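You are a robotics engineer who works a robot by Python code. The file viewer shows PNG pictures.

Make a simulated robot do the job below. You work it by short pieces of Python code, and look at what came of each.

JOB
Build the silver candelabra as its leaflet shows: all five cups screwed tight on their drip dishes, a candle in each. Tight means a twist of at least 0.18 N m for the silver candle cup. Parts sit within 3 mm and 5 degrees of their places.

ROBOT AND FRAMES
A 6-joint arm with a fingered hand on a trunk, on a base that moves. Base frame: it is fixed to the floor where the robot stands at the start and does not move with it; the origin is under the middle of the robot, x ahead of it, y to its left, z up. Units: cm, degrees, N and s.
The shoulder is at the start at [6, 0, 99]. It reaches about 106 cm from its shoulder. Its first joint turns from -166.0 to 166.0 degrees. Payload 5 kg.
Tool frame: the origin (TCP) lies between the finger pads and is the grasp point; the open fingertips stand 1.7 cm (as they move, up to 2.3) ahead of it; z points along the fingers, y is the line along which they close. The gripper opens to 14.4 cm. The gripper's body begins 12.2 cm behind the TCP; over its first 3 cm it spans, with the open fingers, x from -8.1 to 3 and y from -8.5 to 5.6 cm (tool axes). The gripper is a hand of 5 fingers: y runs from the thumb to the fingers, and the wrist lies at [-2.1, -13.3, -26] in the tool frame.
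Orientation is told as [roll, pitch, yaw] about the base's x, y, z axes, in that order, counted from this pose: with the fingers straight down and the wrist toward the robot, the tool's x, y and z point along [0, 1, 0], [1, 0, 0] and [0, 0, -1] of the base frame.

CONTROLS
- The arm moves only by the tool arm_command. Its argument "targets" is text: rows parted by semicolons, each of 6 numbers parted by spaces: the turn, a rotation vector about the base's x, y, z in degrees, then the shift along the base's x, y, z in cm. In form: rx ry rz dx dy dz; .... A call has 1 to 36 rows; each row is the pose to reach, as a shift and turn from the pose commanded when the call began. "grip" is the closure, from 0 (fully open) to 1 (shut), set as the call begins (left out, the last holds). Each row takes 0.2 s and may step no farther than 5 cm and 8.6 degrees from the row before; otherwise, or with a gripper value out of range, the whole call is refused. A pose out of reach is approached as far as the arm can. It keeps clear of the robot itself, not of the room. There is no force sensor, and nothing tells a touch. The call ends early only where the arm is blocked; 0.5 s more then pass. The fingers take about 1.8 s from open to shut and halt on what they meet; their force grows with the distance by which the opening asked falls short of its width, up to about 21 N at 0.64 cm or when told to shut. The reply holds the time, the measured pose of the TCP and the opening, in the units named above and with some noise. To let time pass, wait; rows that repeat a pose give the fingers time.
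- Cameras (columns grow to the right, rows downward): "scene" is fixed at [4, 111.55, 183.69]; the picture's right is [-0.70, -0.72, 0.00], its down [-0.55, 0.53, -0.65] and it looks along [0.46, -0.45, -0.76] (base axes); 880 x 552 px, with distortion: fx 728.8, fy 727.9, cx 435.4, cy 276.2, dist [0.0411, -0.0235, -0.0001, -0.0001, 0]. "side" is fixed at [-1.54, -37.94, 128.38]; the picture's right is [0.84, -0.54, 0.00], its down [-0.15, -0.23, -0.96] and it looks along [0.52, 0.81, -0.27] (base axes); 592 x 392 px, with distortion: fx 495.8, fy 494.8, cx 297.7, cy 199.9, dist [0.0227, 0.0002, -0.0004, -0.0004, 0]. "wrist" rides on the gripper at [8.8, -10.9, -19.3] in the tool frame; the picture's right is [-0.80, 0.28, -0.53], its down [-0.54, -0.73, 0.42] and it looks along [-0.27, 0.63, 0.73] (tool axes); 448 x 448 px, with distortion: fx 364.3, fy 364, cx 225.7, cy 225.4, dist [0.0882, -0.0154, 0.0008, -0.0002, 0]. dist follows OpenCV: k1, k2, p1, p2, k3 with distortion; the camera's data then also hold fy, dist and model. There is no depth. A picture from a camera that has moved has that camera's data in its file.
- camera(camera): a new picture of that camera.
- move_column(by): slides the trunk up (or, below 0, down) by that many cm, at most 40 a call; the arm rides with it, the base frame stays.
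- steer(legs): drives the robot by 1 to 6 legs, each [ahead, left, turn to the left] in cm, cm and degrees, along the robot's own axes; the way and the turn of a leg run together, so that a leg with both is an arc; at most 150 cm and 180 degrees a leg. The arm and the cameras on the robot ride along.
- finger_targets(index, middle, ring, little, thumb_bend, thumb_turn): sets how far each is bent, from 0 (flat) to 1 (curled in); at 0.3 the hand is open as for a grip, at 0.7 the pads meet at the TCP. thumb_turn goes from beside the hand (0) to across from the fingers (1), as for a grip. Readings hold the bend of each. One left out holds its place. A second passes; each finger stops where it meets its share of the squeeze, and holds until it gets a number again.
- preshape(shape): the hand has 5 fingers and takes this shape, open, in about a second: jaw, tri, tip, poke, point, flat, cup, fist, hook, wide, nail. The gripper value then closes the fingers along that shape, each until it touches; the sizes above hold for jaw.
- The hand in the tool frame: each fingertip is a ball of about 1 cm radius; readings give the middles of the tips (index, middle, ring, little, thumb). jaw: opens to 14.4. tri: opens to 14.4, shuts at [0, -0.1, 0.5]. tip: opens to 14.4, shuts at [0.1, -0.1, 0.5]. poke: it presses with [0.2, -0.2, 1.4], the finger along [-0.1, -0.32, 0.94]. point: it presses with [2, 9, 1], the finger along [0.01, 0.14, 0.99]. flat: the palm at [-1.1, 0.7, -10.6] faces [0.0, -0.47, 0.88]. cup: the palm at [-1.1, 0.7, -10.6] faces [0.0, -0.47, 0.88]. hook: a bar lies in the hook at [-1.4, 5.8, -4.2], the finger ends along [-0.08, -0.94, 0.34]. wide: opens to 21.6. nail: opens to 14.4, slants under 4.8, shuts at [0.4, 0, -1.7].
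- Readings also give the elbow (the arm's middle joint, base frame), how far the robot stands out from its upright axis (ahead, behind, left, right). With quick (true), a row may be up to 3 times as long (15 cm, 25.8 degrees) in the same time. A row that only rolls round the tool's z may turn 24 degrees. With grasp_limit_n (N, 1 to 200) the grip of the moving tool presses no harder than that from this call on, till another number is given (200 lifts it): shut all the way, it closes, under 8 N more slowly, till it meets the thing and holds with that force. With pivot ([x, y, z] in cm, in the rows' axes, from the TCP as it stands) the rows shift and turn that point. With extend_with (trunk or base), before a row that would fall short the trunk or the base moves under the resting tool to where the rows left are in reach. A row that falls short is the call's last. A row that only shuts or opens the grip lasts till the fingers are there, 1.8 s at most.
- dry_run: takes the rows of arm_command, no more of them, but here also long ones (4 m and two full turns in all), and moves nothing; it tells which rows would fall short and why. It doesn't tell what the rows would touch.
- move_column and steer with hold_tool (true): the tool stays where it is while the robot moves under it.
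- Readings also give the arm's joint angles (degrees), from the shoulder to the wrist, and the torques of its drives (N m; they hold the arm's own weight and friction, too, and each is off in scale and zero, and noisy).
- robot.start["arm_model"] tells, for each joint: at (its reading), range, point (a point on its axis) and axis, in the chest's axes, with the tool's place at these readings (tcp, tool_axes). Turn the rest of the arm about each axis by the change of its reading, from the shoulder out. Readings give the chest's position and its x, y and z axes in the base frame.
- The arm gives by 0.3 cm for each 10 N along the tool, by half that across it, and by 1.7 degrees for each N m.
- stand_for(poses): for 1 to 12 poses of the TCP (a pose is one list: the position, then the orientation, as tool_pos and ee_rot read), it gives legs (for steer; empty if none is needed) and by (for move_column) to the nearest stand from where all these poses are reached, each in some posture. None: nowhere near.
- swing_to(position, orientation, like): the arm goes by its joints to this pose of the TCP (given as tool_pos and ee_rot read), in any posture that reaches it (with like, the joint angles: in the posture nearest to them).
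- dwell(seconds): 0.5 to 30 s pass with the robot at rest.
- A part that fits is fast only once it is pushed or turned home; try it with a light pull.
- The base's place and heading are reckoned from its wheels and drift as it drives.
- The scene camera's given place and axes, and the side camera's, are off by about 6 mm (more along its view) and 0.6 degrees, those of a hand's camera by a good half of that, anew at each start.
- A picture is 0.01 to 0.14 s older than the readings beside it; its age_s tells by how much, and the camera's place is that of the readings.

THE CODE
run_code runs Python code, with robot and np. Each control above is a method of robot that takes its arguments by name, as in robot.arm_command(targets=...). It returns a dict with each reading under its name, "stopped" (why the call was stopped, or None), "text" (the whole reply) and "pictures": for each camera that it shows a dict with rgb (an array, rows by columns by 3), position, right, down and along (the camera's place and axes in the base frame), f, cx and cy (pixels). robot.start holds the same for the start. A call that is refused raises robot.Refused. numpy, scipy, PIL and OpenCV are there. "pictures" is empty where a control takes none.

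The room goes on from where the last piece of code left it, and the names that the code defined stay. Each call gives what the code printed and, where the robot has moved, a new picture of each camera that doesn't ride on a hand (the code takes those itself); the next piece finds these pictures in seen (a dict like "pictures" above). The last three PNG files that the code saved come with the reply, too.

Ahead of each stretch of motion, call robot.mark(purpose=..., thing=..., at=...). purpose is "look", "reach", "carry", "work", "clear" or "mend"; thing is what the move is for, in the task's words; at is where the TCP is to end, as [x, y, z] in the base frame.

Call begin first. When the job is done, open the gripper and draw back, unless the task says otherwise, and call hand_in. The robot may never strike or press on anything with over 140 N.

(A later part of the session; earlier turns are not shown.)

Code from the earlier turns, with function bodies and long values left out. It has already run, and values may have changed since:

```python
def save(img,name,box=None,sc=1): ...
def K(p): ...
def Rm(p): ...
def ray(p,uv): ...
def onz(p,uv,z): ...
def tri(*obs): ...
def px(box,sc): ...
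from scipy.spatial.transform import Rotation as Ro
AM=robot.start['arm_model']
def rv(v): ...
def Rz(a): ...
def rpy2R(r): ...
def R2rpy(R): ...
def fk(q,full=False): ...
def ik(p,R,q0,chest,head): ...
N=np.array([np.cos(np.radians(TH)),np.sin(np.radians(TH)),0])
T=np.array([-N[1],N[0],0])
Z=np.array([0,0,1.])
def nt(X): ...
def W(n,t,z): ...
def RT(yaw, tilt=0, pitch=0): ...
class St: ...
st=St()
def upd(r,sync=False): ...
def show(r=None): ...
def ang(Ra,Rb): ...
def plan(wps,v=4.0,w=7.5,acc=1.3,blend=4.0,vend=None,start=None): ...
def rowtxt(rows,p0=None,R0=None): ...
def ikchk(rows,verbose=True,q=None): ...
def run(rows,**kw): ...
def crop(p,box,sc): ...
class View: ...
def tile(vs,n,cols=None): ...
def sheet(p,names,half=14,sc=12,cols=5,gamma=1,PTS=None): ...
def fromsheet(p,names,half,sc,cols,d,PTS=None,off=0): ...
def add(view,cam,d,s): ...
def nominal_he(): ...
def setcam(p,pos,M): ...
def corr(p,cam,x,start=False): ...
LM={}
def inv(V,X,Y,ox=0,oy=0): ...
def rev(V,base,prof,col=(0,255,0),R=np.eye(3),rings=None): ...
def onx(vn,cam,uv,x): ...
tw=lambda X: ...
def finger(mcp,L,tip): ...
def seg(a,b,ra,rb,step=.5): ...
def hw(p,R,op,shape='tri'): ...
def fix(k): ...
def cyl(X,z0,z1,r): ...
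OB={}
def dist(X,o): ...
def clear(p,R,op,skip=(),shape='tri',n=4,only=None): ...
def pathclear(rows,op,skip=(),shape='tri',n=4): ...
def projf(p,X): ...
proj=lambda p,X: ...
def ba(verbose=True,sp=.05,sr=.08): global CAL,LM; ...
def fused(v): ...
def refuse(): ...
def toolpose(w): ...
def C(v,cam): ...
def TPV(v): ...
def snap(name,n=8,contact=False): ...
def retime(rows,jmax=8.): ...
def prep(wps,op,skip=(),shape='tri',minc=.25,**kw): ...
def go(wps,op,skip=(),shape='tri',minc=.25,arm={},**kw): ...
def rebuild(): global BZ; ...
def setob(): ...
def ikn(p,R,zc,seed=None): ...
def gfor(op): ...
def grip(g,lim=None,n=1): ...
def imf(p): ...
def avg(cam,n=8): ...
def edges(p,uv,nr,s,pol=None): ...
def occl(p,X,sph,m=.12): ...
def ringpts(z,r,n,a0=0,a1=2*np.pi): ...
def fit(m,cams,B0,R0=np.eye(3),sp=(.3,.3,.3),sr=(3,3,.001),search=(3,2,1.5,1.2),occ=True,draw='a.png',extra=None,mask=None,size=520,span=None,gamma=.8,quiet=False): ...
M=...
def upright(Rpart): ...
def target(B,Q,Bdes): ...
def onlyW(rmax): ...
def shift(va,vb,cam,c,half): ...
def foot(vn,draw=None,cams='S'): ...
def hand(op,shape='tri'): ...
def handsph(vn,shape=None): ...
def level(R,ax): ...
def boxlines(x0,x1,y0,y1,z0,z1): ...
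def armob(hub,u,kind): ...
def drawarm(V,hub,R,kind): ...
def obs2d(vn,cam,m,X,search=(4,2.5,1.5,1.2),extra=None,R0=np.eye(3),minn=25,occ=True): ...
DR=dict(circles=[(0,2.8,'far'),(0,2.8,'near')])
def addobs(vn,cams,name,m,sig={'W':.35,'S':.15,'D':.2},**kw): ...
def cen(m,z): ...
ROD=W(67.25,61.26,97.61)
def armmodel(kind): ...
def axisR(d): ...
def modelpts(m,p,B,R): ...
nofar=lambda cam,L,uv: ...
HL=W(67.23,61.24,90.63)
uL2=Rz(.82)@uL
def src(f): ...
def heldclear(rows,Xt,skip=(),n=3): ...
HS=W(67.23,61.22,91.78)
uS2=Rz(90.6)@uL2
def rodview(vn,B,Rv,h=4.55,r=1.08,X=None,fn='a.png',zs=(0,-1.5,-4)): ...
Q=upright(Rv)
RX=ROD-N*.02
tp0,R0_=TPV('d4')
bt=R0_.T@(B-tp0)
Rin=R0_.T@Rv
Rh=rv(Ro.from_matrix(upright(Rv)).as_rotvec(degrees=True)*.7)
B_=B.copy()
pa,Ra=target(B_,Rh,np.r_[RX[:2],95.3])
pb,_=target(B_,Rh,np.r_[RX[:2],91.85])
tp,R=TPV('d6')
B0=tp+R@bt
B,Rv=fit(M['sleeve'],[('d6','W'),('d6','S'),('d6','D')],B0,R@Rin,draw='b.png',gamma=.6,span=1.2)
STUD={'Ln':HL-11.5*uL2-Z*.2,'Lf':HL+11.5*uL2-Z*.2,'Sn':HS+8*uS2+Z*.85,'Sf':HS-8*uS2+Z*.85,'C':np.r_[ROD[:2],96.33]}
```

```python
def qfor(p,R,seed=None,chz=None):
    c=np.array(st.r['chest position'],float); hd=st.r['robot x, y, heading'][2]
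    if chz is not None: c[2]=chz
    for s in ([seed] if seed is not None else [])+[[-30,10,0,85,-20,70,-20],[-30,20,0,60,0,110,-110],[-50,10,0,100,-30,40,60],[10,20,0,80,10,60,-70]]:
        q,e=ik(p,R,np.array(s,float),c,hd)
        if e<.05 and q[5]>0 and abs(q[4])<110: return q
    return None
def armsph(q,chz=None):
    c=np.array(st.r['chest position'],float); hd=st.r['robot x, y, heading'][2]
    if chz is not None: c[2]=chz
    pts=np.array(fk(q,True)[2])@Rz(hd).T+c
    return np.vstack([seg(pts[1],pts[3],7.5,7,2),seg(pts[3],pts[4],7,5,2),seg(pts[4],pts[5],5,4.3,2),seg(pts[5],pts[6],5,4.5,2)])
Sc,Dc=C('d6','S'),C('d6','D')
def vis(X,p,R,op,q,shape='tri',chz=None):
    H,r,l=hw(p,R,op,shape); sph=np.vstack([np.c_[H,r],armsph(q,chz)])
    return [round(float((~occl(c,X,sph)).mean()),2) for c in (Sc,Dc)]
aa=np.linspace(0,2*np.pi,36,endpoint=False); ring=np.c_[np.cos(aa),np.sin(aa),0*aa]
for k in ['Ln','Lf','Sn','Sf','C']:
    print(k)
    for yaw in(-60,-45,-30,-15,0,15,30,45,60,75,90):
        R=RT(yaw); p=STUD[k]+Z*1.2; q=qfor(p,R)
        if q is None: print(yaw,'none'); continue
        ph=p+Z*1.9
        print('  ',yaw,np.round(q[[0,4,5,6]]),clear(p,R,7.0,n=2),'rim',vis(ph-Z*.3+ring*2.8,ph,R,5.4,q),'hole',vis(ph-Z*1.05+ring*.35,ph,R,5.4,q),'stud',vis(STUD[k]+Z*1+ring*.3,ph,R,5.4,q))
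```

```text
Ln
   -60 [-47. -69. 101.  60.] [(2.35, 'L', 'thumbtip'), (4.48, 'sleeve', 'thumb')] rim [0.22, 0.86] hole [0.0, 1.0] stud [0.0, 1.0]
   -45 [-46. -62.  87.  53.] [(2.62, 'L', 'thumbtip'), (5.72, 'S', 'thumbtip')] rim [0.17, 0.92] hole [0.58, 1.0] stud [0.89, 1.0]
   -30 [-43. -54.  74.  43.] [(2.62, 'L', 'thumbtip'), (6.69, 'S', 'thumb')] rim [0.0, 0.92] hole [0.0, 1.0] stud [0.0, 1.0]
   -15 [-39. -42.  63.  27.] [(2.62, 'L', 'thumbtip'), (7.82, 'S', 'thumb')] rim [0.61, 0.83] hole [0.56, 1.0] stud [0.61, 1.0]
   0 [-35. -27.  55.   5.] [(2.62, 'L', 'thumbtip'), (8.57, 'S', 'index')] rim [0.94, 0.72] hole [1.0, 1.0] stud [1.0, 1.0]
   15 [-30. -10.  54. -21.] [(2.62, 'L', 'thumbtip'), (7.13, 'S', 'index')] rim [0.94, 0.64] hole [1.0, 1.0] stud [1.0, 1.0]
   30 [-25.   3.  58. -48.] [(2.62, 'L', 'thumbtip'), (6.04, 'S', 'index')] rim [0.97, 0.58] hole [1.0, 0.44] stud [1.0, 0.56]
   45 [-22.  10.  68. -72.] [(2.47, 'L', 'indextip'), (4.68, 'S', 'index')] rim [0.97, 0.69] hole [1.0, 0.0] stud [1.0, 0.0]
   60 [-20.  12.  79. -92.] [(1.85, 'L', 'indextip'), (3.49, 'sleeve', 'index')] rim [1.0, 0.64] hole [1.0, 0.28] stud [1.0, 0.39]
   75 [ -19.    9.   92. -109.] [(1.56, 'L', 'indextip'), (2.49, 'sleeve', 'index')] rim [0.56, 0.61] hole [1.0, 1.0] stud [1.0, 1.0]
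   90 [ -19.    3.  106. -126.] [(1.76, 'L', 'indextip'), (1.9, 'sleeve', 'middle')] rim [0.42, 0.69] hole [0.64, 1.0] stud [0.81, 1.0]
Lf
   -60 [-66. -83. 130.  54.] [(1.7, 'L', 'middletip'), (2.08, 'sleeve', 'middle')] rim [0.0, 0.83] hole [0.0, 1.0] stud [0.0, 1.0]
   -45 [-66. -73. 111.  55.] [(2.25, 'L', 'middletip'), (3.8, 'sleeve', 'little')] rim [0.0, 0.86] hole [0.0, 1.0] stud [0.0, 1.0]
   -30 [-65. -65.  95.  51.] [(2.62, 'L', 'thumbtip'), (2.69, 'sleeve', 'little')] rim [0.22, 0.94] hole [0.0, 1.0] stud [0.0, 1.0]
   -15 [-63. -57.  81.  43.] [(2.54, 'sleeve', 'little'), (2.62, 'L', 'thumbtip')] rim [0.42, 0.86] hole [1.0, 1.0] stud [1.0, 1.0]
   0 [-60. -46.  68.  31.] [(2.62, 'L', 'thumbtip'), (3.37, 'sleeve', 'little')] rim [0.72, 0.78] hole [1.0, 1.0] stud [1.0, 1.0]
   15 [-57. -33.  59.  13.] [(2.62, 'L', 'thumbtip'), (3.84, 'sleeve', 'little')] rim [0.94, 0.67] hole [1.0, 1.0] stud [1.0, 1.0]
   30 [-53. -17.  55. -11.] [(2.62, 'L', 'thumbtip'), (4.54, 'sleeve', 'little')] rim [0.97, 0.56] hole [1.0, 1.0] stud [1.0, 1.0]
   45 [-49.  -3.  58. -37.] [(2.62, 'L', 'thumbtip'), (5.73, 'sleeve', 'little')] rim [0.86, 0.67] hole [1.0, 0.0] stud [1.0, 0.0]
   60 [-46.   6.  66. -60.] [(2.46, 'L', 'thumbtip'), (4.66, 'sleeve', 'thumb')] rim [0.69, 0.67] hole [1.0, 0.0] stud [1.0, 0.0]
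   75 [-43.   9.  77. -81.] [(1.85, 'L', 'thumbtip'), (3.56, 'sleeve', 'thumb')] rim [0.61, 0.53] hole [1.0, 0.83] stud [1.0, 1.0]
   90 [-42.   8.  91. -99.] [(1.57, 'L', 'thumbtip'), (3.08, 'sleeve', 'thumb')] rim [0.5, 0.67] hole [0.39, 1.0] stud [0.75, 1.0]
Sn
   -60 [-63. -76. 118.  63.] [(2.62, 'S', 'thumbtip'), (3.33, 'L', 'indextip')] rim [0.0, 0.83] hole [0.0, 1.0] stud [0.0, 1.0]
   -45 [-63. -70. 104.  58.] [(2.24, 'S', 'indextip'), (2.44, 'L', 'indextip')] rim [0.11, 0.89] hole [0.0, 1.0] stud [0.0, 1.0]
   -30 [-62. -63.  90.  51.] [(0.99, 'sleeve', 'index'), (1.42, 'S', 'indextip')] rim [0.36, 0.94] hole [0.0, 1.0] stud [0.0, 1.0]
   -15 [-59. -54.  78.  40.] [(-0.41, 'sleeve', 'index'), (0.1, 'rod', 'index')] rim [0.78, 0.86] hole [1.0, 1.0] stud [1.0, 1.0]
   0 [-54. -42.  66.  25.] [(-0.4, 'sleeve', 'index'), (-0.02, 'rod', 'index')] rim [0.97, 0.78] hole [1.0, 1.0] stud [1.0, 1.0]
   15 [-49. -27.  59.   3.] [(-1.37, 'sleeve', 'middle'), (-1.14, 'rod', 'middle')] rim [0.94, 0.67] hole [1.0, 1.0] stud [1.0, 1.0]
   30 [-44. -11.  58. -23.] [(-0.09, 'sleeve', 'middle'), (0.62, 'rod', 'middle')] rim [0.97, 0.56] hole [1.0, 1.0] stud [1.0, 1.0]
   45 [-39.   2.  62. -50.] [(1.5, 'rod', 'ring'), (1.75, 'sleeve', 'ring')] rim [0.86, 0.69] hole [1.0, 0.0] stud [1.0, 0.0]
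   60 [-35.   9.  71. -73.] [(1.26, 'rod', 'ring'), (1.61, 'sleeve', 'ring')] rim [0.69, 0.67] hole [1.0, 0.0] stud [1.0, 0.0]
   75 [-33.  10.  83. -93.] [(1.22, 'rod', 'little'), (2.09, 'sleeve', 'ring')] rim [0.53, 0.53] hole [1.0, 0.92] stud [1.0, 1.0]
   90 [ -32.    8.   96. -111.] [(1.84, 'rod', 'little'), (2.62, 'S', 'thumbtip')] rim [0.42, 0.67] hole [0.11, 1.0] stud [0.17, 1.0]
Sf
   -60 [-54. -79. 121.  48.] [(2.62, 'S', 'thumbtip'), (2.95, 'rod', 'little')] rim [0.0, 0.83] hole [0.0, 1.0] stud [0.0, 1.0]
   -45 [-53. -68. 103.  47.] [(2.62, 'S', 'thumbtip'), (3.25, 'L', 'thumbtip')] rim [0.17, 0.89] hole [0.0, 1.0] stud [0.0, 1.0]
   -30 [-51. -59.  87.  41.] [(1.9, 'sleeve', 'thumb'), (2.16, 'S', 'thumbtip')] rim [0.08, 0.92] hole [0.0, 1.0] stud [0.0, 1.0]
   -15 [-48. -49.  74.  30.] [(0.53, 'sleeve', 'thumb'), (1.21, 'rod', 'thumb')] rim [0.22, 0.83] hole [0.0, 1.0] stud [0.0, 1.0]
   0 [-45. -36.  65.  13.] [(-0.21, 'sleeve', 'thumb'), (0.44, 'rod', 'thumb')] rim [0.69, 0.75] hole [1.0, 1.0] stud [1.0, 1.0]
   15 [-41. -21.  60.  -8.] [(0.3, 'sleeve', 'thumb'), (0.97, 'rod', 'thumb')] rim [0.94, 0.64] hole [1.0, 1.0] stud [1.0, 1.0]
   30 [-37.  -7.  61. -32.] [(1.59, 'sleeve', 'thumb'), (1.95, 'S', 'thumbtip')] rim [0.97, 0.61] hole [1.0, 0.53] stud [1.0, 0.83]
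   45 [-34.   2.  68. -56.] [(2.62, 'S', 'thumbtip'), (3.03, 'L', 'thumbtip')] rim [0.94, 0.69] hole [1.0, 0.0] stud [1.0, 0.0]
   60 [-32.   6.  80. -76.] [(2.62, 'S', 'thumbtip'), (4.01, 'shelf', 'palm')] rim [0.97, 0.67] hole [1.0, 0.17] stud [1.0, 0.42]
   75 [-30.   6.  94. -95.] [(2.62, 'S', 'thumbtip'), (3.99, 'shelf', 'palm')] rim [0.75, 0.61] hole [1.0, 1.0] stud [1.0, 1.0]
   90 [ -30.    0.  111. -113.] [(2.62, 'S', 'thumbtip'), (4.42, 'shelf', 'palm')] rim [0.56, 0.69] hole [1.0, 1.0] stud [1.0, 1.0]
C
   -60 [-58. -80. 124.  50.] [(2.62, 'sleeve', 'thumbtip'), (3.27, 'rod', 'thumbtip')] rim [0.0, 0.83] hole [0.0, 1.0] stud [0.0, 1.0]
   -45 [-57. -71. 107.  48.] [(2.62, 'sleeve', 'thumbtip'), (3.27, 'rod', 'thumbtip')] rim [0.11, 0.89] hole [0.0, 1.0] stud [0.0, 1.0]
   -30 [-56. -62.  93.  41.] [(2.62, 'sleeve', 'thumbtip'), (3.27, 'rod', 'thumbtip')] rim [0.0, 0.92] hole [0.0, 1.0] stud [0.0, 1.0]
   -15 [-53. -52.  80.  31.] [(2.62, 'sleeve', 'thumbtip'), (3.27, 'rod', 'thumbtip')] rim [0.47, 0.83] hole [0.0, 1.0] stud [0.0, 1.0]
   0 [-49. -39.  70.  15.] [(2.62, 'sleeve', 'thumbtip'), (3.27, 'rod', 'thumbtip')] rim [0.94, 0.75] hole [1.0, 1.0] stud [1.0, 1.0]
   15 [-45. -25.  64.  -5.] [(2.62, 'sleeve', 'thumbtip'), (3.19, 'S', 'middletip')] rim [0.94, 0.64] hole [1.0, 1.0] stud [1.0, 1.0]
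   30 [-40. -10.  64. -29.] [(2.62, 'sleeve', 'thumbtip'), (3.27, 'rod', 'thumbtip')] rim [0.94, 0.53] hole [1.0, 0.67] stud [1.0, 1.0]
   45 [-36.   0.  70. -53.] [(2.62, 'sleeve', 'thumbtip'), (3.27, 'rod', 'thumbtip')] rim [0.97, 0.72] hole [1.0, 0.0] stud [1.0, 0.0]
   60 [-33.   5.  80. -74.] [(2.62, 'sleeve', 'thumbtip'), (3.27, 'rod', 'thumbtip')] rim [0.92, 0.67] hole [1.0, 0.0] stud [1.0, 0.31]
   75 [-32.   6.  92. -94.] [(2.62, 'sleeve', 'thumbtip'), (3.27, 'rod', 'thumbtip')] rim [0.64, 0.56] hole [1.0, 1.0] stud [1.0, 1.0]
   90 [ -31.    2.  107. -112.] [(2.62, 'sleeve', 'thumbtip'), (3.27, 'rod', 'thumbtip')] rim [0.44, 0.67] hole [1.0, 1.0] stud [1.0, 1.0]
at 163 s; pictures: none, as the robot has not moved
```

```python
print({k:nt(LM[k]) for k in ['d1','d2','d3','d4','d5']}, OB['d1'])
def dishpose(k,yaw):
    R=RT(yaw); X=np.r_[LM[k][:2],79.5]; return X+R[:,1]*.05+T*.08,R
pg,Rg=dishpose('d1',10)
wps=[(st.pc+Z*5.5,st.Rc),(W(62,45,99),Rg),(pg+Z*7,Rg),(pg+Z*2,Rg,2.5),(pg,Rg,1.0)]
rows,ok=prep(wps,7.0,blend=3,minc=.2)
if ok:
    robot.mark(purpose='clear',thing='black sleeve',at=[float(x) for x in st.pc+Z*5.5])
    run([(st.pc,st.Rc),(st.pc+Z*.1,st.Rc)],grip=gfor(7.0))
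    robot.mark(purpose='reach',thing='drip dish',at=[float(x) for x in pg])
    go(wps,7.0,blend=3,minc=.2); snap('e1'); tp,R=TPV('e1'); print(nt(tp))
    B,Rv=fit(DR,[('e1','W'),('e1','S'),('e1','D')],np.r_[LM['d1'][:2],79.3],draw='b.png',span=.9)
    print(R.T@(B-tp))
```

```text
{'d1': array([57.2 , 37.39, 78.54]), 'd2': array([57.32, 28.64, 78.54]), 'd3': array([57.42, 19.77, 78.54]), 'd4': array([57.57, 10.98, 78.54]), 'd5': array([57.69,  2.17, 78.54])} [('cyl', np.float64(41.24987726506882), np.float64(54.480040335793404), 78.23, 79.33000000000001, 2.82)]
rows 16 qmin [-45.43 -23.6    0.    86.41 -27.41  38.53 -41.11] qmax [-11.84  -0.66   0.   134.02   9.72  68.98  -3.41] maxstep 6.4 err 0.01
  clear [(0.74, 'd1', 'thumbtip', 15), (1.15, 'board', 'middletip', 15), (1.7, 'table', 'middletip', 15), (1.93, 'S', 'middle', 0)]
  OK
t 164.7 stopped None ntz [67.21 61.15 95.23] err [ 0.01 -0.08 -0.14] rot err [-0.18  0.2  -0.11] open 7.0 bend [0.51, 0.5, 0.95, 0.96, 0.51, 1.0]
  tips [[1.32, 4.48, 0.66], [-1.28, 4.42, 0.55], [-3.46, -0.97, -7.83], [-5.19, -1.16, -8.79], [-0.03, -4.74, 0.38]]
  q [-45.0, -1.2, 0.0, 92.9, -25.9, 61.1, -3.4] tau [0.69, -19.4, -0.06, -20.61, -0.41, -1.6, 0.32]
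rows 16 qmin [-45.43 -23.61   0.    86.4  -27.4   38.53 -41.11] qmax [-11.84  -0.65   0.   134.02   9.72  69.04  -3.4 ] maxstep 6.3 err 0.01
  clear [(0.74, 'd1', 'thumbtip', 15), (1.15, 'board', 'middletip', 15), (1.7, 'table', 'middletip', 15), (2.02, 'S', 'middle', 0)]
  OK
t 168.5 stopped None ntz [57.16 37.42 79.58] err [-0.09 -0.05  0.08] rot err [ 0.21 -0.06 -0.1 ] open 6.97 bend [0.51, 0.5, 0.95, 0.96, 0.51, 1.0]
  tips [[1.32, 4.48, 0.66], [-1.28, 4.42, 0.55], [-3.46, -0.97, -7.83], [-5.19, -1.16, -8.79], [-0.01, -4.72, 0.4]]
  q [-11.2, -21.4, 0.0, 133.8, 10.5, 39.1, -42.3] tau [0.31, -10.85, 0.0, -19.77, 0.71, -1.11, 0.34]
[57.18 37.46 79.58]
fit ntz [57.24 37.44 79.31] axis(n,t deg) [ 0.24 -0.27] yaw 0.0 sd [0.02 0.01 0.03 0.44 0.42 0.  ] bias [-0.03  0.04  0.1 ] npts [132, 67, 42]
[-0.03  0.05  0.27]
at 169 s; pictures: scene, side, b.png
```

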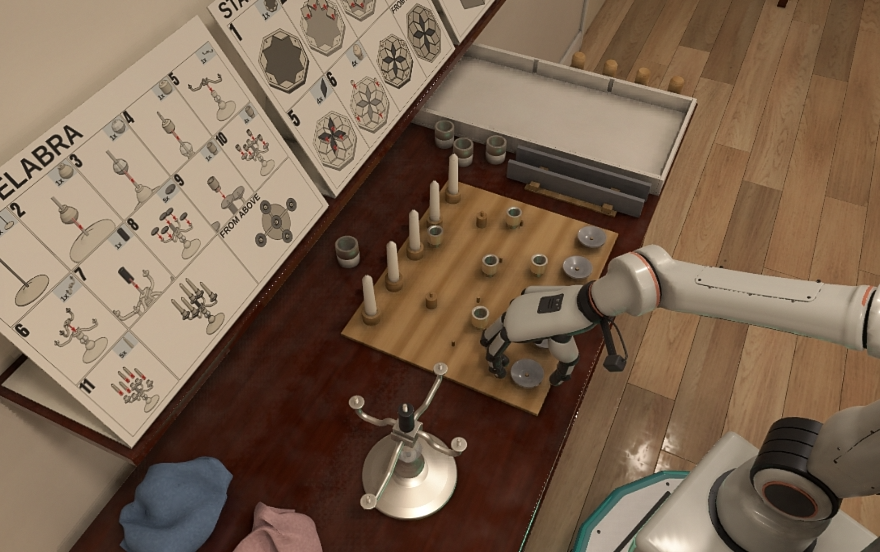

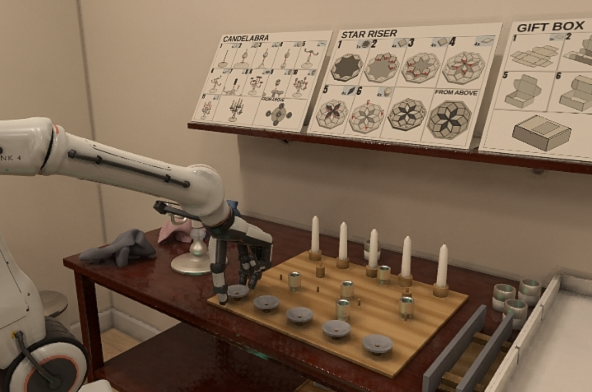

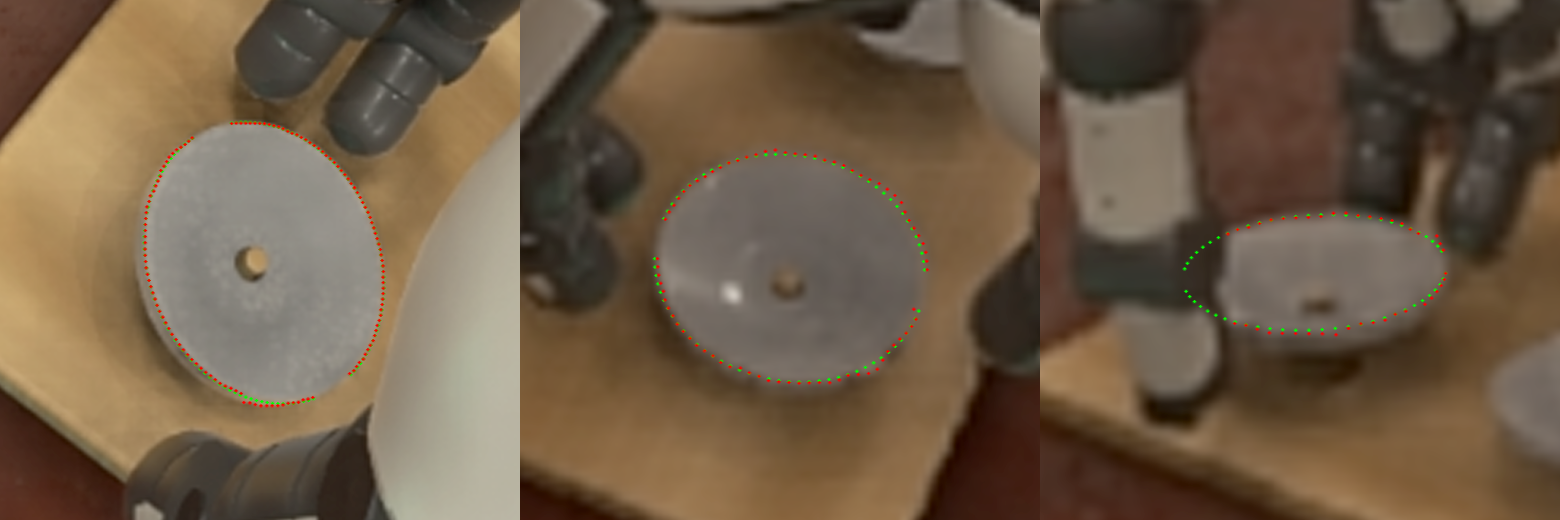

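```python
grip(1.0,8); snap('e2'); tp,R=TPV('e2')
B,Rv=fit(DR,[('e2','W'),('e2','S'),('e2','D')],np.r_[LM['d1'][:2],79.3],draw=None)
print(R.T@(B-tp))
vs=[]
for c,h,sc in(('W',55,5.4),('S',22,13.6),('D',18,16.6)):
    V=View(C('e2',c),center=proj(C('e2',c),B),half=h,sc=sc,gamma=.8); V.circ(B,2.8,R=Rv); V.circ(B-.35*Rv[:,2],2.8,(255,0,0),Rv); V.circ(B-.77*Rv[:,2],.35,R=Rv); vs.append(V)
tile(vs,'a.png')
vs=[]
for vn,c,h,sc in(('e2','S',14,14),('d2','D',10,19.6)):
    for k in ['Ln','Lf','Sn','Sf','C']:
        X=STUD[k]; V=View(C(vn,c),center=proj(C(vn,c),X+Z*.4),half=h,sc=sc,gamma=.8); V.circ(X,1.07); V.circ(X+Z*1.25,.27,(255,0,0)); vs.append(V)
tile(vs,'b.png',5)
vs=[]
for vn,k in(('c8','Sn'),('c8','Lf'),('c5','Lf'),('d6','Sf'),('d4','Lf')):
    X=STUD[k]; V=View(C(vn,'W'),center=proj(C(vn,'W'),X+Z*.4),half=28,sc=7,gamma=1.3); V.circ(X,1.07); V.circ(X+Z*1.25,.27,(255,0,0)); vs.append(V)
tile(vs,'c.png',5)
```

```text
t 170.2 stopped None ntz [57.22 37.51 79.64] err [-0.03  0.03  0.14] rot err [ 0.21 -0.06 -0.1 ] open 4.71 bend [0.57, 0.57, 0.99, 1.0, 0.56, 1.0]
  tips [[1.13, 3.26, 0.64], [-1.19, 3.38, 0.56], [-3.54, -0.95, -8.59], [-5.16, -0.95, -9.48], [0.01, -3.55, 0.45]]
  q [-11.3, -21.3, 0.0, 133.8, 10.6, 39.0, -42.3] tau [0.74, -10.37, -0.22, -19.13, 0.71, -0.73, 0.28]
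fit ntz [57.17 37.44 79.29] axis(n,t deg) [0.24 0.63] yaw 0.0 sd [0.03 0.01 0.04 0.59 0.53 0.  ] bias [0.04 0.05 0.03] npts [97, 58, 29]
[-0.06 -0.06  0.3 ]
at 170 s; pictures: scene, side, a.png, b.png, c.png
```

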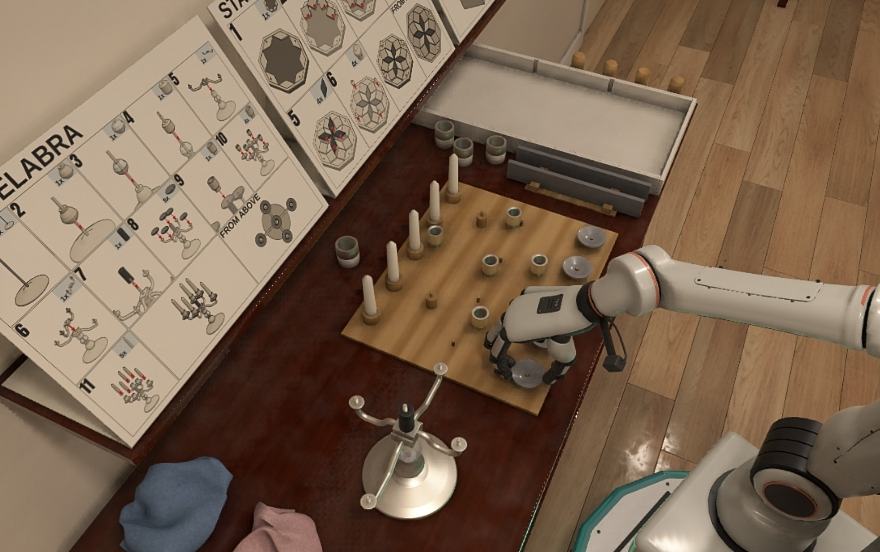

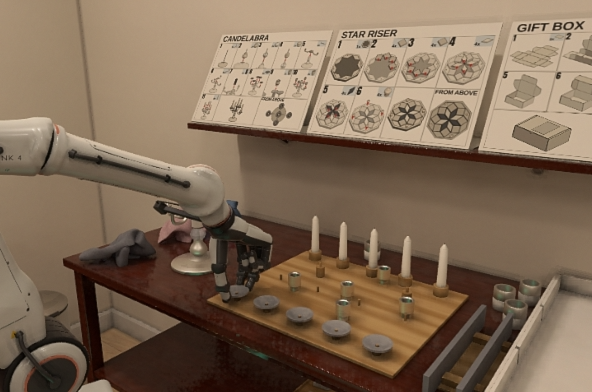

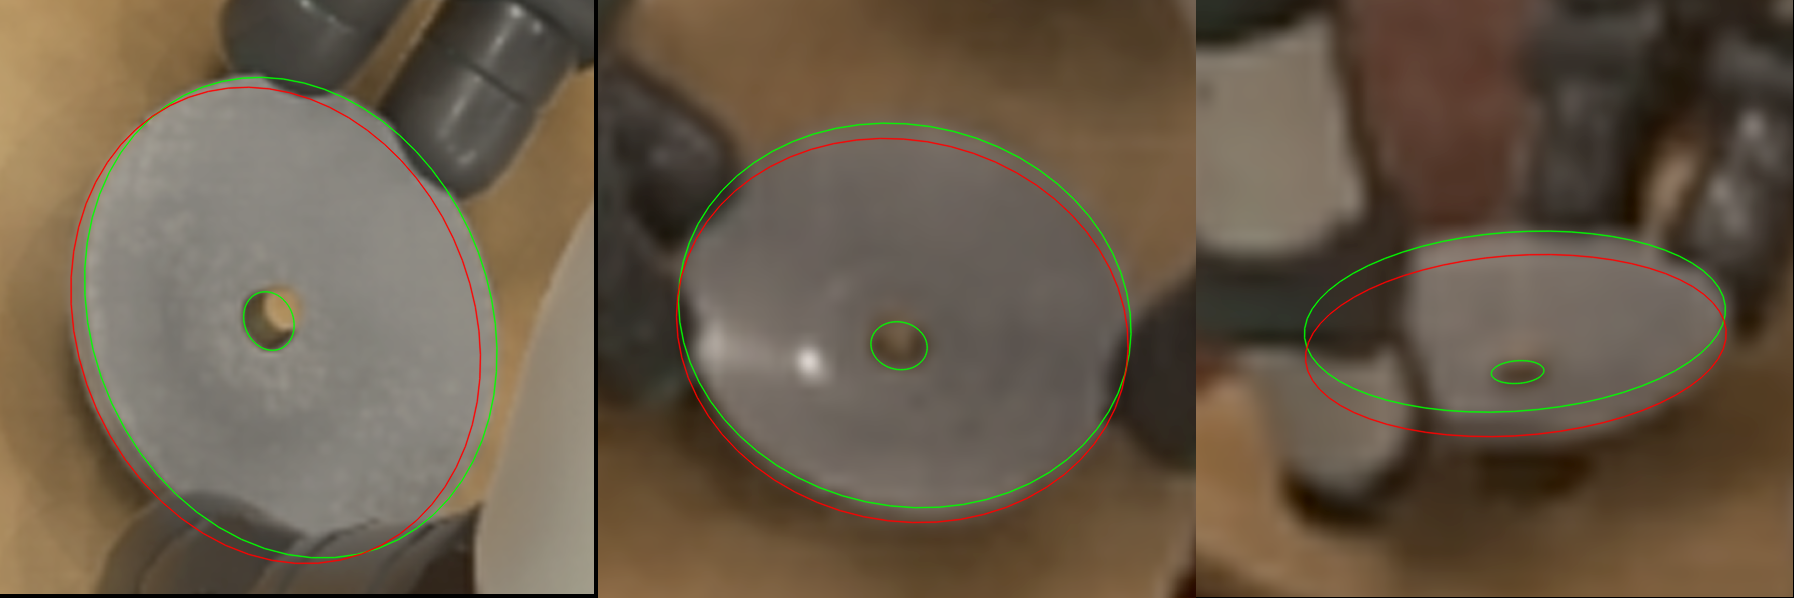

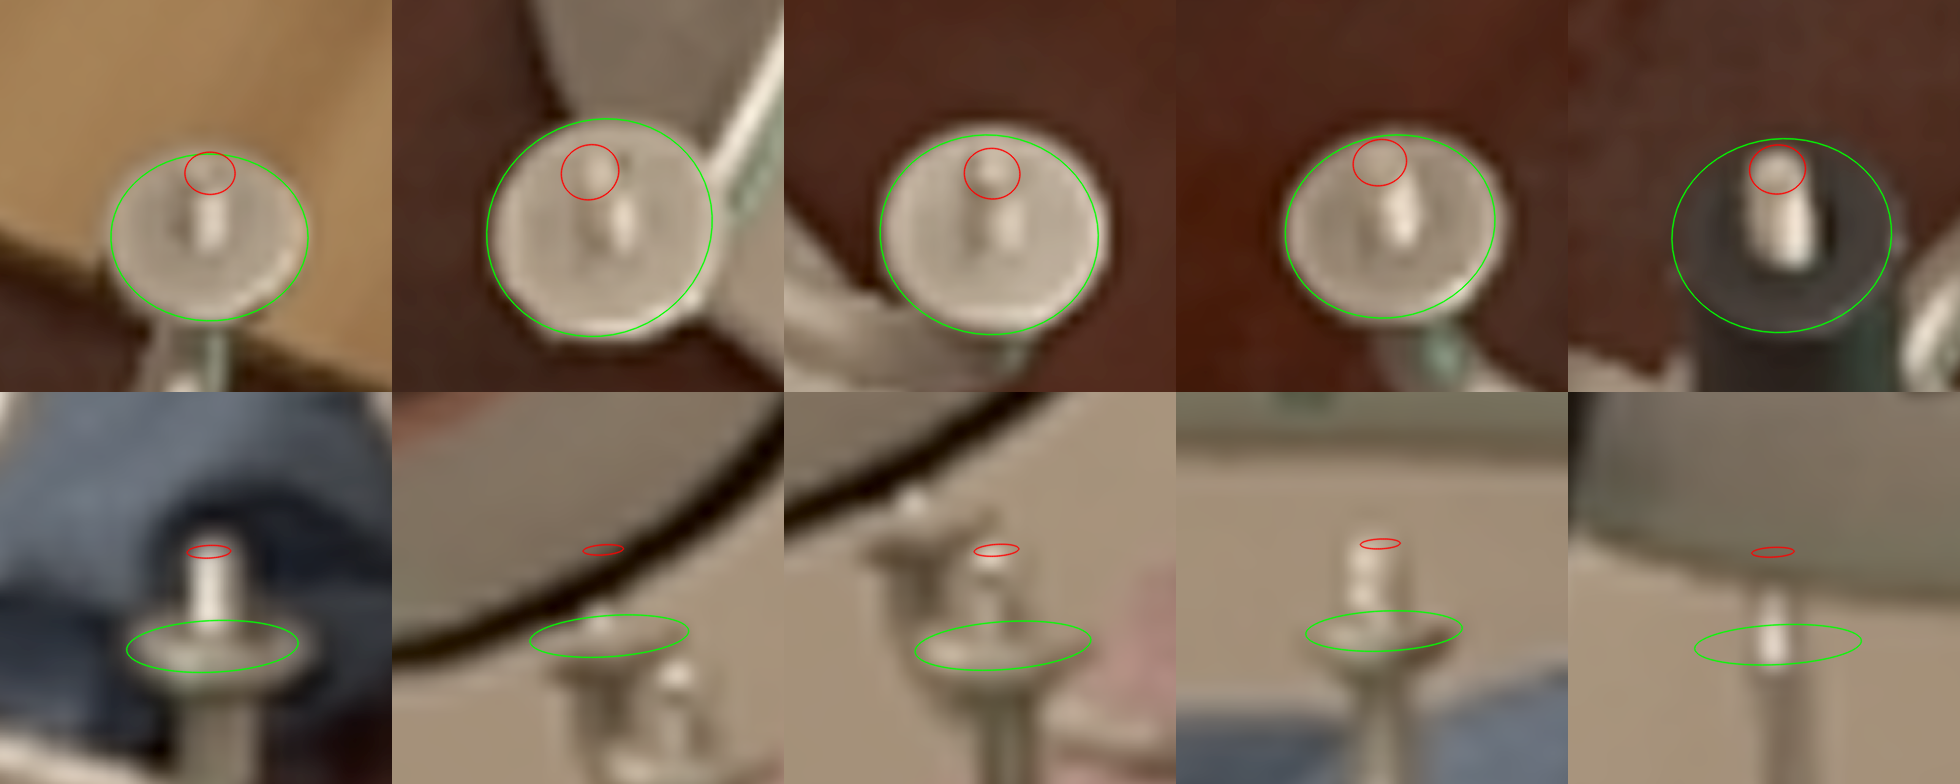

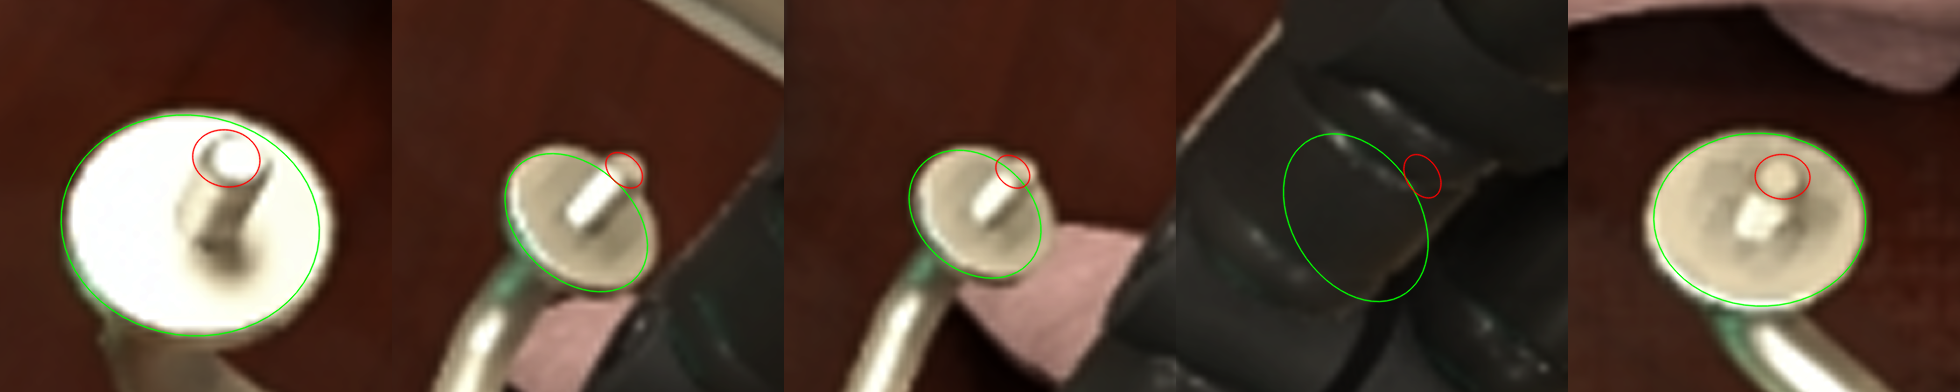

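```python
M['fl']=dict(circles=[(0,1.13,'far'),(-.08,1.13,'near')],hulls=[dict(prof=[(0,.29),(1.15,.29),(1.28,.2)],keep=(.45,1.4))])
def flmask(vc,L,uv):
    rr=np.hypot(L[:,0],L[:,1])
    return rr>.8 if vc[1] in 'SW' else rr<.5
def fitstud(k,cams,sz=.3,draw=None):
    return fit(M['fl'],cams,STUD[k],sp=(.3,.3,sz),sr=(.001,.001,.001),mask=flmask,draw=draw,search=(2.5,1.8,1.4,1.2),size=390,span=1.0)[0]
vs=[]; ST2={}
for k,dv in(('Ln',['d4','d5','d6','d1']),('Lf',['d4','d5','d6']),('Sn',['d4','d5','d6']),('Sf',['d4','d1','d2'])):
    print(k,nt(STUD[k])); ST2[k]=fitstud(k,[('e2','S'),('e1','S')]+[(v,'D') for v in dv],draw=True); vs+=[fit.vs[0],fit.vs[2]]
tile(vs,'a.png',4)
M['dish']=dict(circles=[(0,2.81,'far'),(-.36,2.81,'near'),(-.75,.36,'all')])
```

```text
Ln [67.48 49.74 90.43]
fit ntz [67.53 49.75 90.48] axis(n,t deg) [0. 0.] yaw -0.0 sd [0.03 0.03 0.05 0.   0.   0.  ] bias [-0.28 -0.27 -0.23 -0.21 -0.2  -0.23] npts [34, 34, 10, 10, 10, 10]
Lf [66.98 72.74 90.43]
fit ntz [66.86 72.72 90.49] axis(n,t deg) [-0. -0.] yaw 0.0 sd [0.03 0.02 0.08 0.   0.   0.  ] bias [-0.28 -0.28 -0.31 -0.31 -0.31] npts [38, 38, 10, 10, 10]
Sn [59.23 60.96 92.63]
fit ntz [59.21 60.88 92.65] axis(n,t deg) [-0. -0.] yaw 0.0 sd [0.02 0.03 0.06 0.   0.   0.  ] bias [-0.32 -0.31  0.    0.   -0.  ] npts [37, 37, 9, 9, 9]
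Sf [75.23 61.48 92.63]
fit ntz [75.14 61.49 92.73] axis(n,t deg) [-0. -0.] yaw -0.0 sd [0.04 0.03 0.08 0.   0.   0.  ] bias [-0.19 -0.19 -0.01 -0.11 -0.11] npts [36, 36, 9, 10, 10]
at 170 s; pictures: a.png
```

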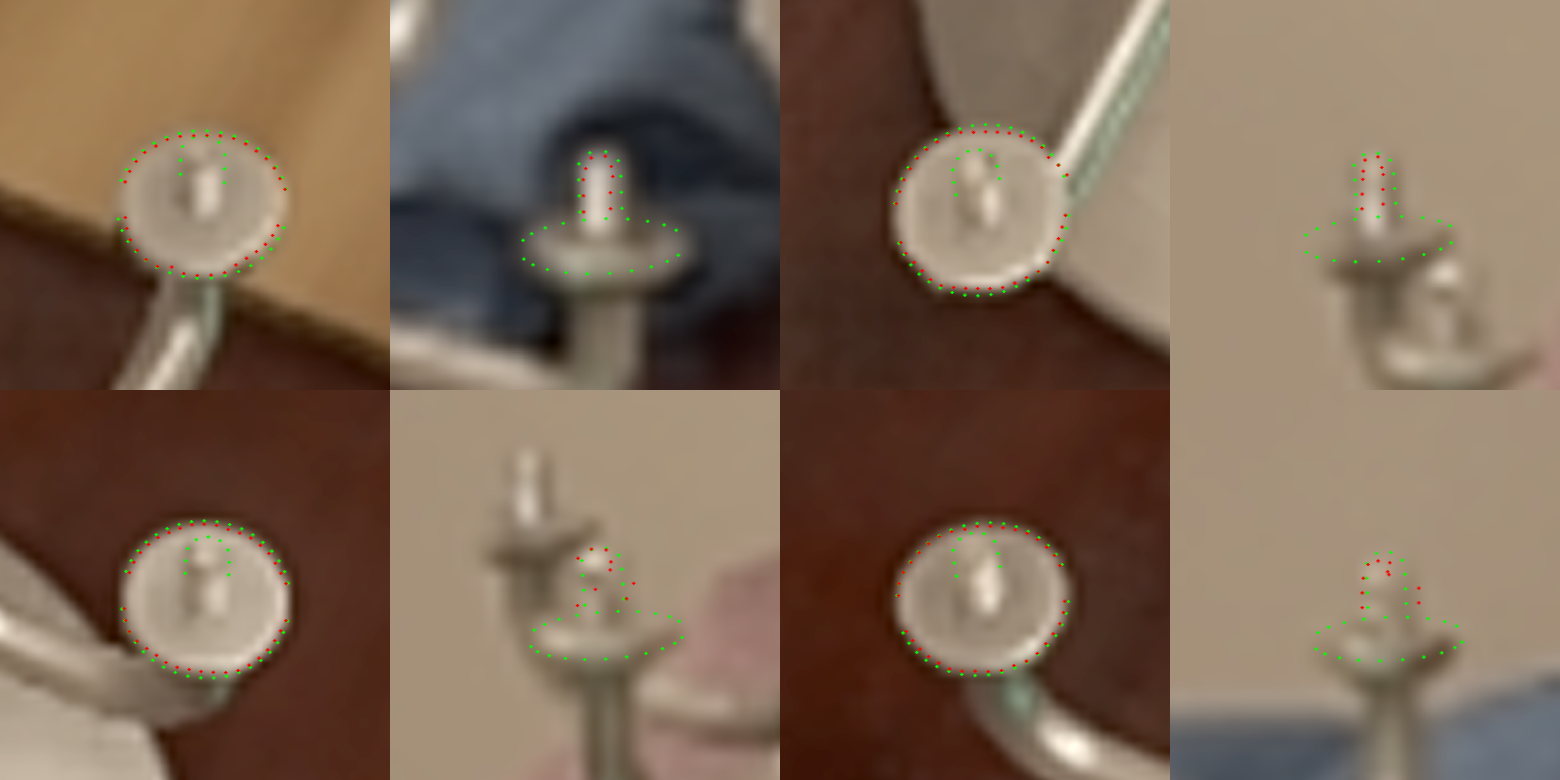

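```python
STUD.update(Ln=W(67.53,49.75,90.47),Lf=W(66.87,72.71,90.45),Sn=W(59.21,60.89,92.66),Sf=W(75.17,61.48,92.68),C=W(67.23,61.25,96.33))
bt=np.array([-.05,-.05,.3])
Xd=np.vstack([np.c_[bt+ring*2.6+[0,0,.2],np.full(36,.25)],np.c_[bt+ring*1.3+[0,0,.7],np.full(36,.25)],[[*(bt+[0,0,.85]),.25]]])
del OB['d1']
k='Lf'; R1=RT(10); p1=STUD[k]+Z*2.9-R1@bt
wps=[(st.pc+Z*2.5,st.Rc,1.2),(W(57.5,42,92),R1),(W(58.5,55,98.5),R1),(W(60.5,68,98.5),R1),(p1+Z*2.5,R1),(p1,R1,1.2)]
rows,ok=prep(wps,4.8,blend=3); print(heldclear(rows,Xd,skip=('board','table')))
if ok:
    robot.mark(purpose='carry',thing='drip dish',at=[float(x) for x in p1])
    run(rows); snap('e3'); tp,R=TPV('e3'); B0=tp+R@bt; print(nt(B0))
    B,Rv=fit(M['dish'],[('e3','W'),('e3','S'),('e3','D')],B0,draw='b.png',span=.9)
    Bf,Rf=fit(M['dish'],[('e3','S'),('e3','D')],B,Rv,draw=None)
    print(R.T@(B-tp))
```

```text
rows 19 qmin [-58.19 -24.33   0.    81.18 -38.83  39.   -42.3 ] qmax [-11.3    8.89   0.   133.8   10.6   70.33  17.3 ] maxstep 7.1 err 0.01
  clear [(1.01, 'rod', 'middle', 11), (1.6, 'sleeve', 'middle', 11), (1.94, 'board', 'middletip', 0), (2.49, 'table', 'middletip', 0)]
  OK
[(0.57, 'L', 18), (3.14, 'd2', 0), (3.37, 'S', 11)]
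t 174.5 stopped None ntz [67.06 72.81 93.73] err [0.15 0.04 0.08] rot err [ 0.21 -0.06  0.  ] open 4.79 bend [0.57, 0.57, 1.0, 1.0, 0.56, 1.0]
  tips [[1.29, 3.28, 0.68], [-1.19, 3.38, 0.56], [-3.5, -0.6, -9.29], [-5.16, -0.77, -10.0], [0.03, -3.72, 0.36]]
  q [-57.5, 8.2, 0.0, 84.4, -37.3, 64.7, 16.9] tau [0.34, -23.55, -0.06, -20.46, -1.09, -1.47, 0.36]
[66.97 72.72 93.44]
fit ntz [66.92 72.68 93.41] axis(n,t deg) [-1.23  0.11] yaw -0.0 sd [0.02 0.01 0.04 0.76 0.62 0.  ] bias [ 0.05 -0.32 -0.12] npts [134, 75, 41]
fit ntz [66.87 72.6  93.39] axis(n,t deg) [-0.64 -1.17] yaw 0.0 sd [0.02 0.02 0.04 1.3  1.14 0.  ] bias [-0.04 -0.15] npts [75, 39]
[-0.09 -0.11  0.33]
at 175 s; pictures: scene, side, b.png
```

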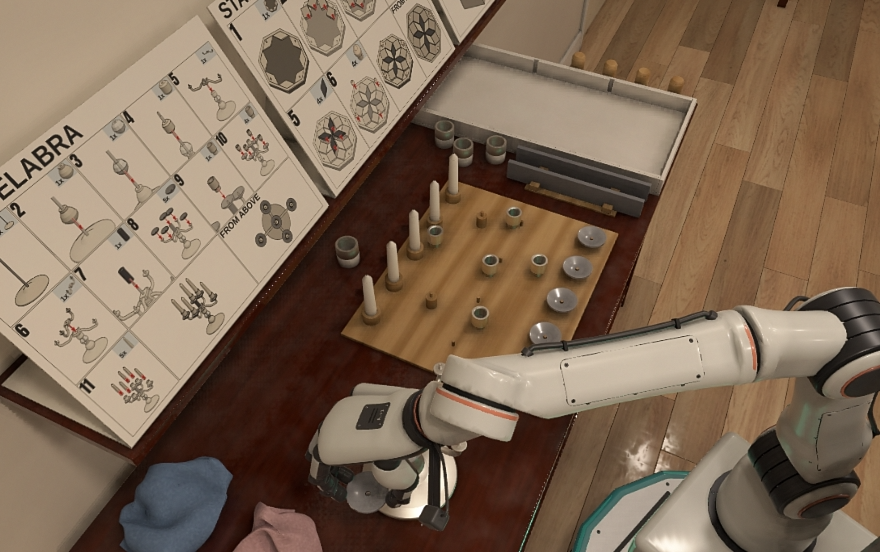

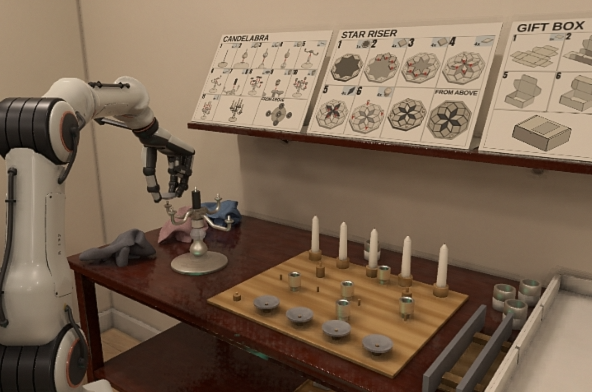

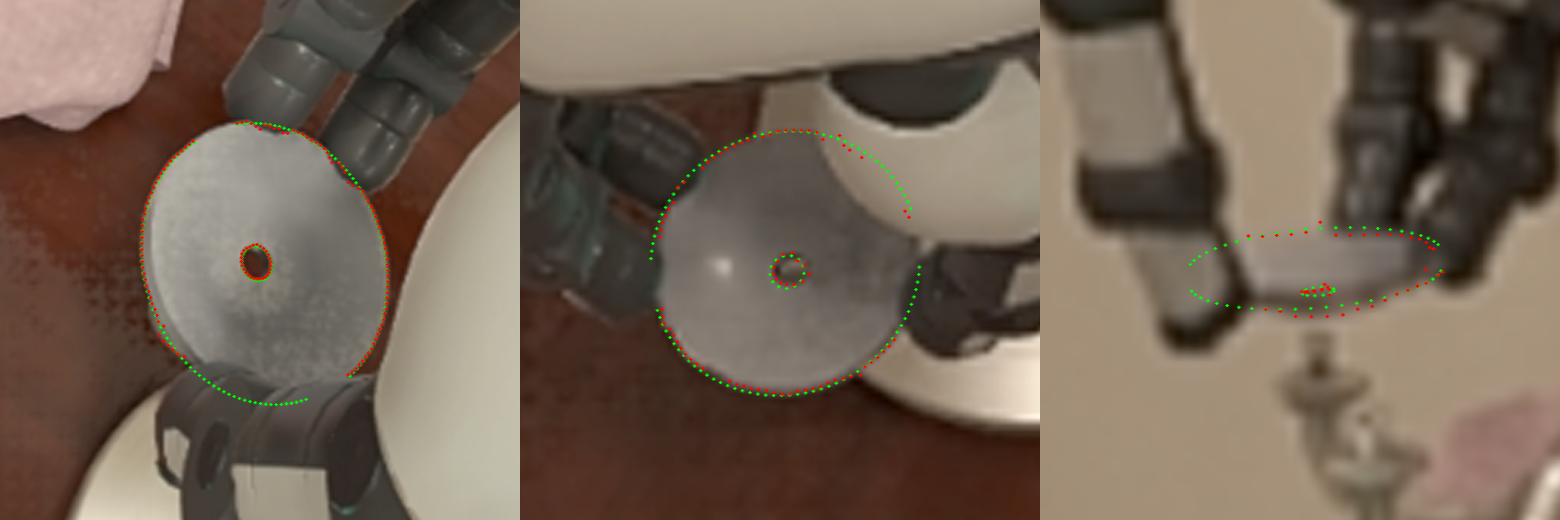

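```python
def dish_hole(vn,draw='b.png'):
    tp,R=TPV(vn); B0=tp+R@bt
    B,Rv=fit(M['dish'],[(vn,'W'),(vn,'S'),(vn,'D')],B0,draw=draw,span=.9)
    Bf,Rf=fit(M['dish'],[(vn,'S'),(vn,'D')],B,Rv,sr=(.7,.7,.001),draw=None)
    H=.4*(B-1.05*Rv[:,2])+.6*(Bf-1.05*Rf[:,2]); print('hole',nt(H),'in tool',R.T@(B-tp)); return H,Rv
H,Rv=dish_hole('e3',None); X=STUD['Lf']
pa,Ra=target(H,np.eye(3),X+Z*1.6); pb,_=target(H,np.eye(3),X+Z*.7)
robot.mark(purpose='carry',thing='drip dish',at=[float(x) for x in pb])
go([(pa,Ra),(pb,Ra,.3)],4.8,blend=.1,v=.3,w=1.5,acc=.5,minc=0)
snap('e4'); H,Rv=dish_hole('e4')
```

```text
fit ntz [66.92 72.68 93.41] axis(n,t deg) [-1.23  0.11] yaw -0.0 sd [0.02 0.01 0.04 0.76 0.62 0.  ] bias [ 0.05 -0.32 -0.12] npts [134, 75, 41]
fit ntz [66.87 72.59 93.37] axis(n,t deg) [-0.98 -0.28] yaw 0.0 sd [0.02 0.02 0.04 0.82 0.89 0.  ] bias [-0.09 -0.11] npts [76, 38]
hole [66.91 72.63 92.34] in tool [-0.09 -0.11  0.33]
rows 5 qmin [-58.02   8.2    0.    84.4  -37.92  63.08  16.9 ] qmax [-57.5    8.53   0.    85.95 -37.3   64.7   18.67] maxstep 0.7 err 0.0
  clear [(1.94, 'L', 'middletip', 4), (4.2, 'sleeve', 'little', 4), (4.44, 'rod', 'little', 4), (7.07, 'S', 'little', 4)]
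  OK
t 175.9 stopped None ntz [66.93 72.77 92.32] err [ 0.06 -0.08 -0.14] rot err [ 0.21 -0.06 -0.1 ] open 4.79 bend [0.57, 0.57, 1.0, 1.0, 0.56, 1.0]
  tips [[1.29, 3.28, 0.68], [-1.19, 3.38, 0.56], [-3.5, -0.6, -9.29], [-5.16, -0.77, -10.0], [0.03, -3.72, 0.36]]
  q [-57.7, 8.1, 0.0, 86.4, -37.2, 62.6, 18.5] tau [0.67, -23.22, 0.02, -20.47, -1.02, -1.54, 0.34]
fit ntz [66.83 72.71 92.11] axis(n,t deg) [-0.17  0.69] yaw -0.0 sd [0.02 0.01 0.03 0.69 0.54 0.  ] bias [-0.04 -0.29 -0.11] npts [133, 73, 41]
fit ntz [66.79 72.67 92.09] axis(n,t deg) [-0.26  0.03] yaw 0.0 sd [0.02 0.02 0.04 1.18 0.68 0.  ] bias [-0.16 -0.15] npts [73, 42]
hole [66.81 72.68 91.05] in tool [-0.06 -0.11  0.26]
at 176 s; pictures: scene, side, b.png
```

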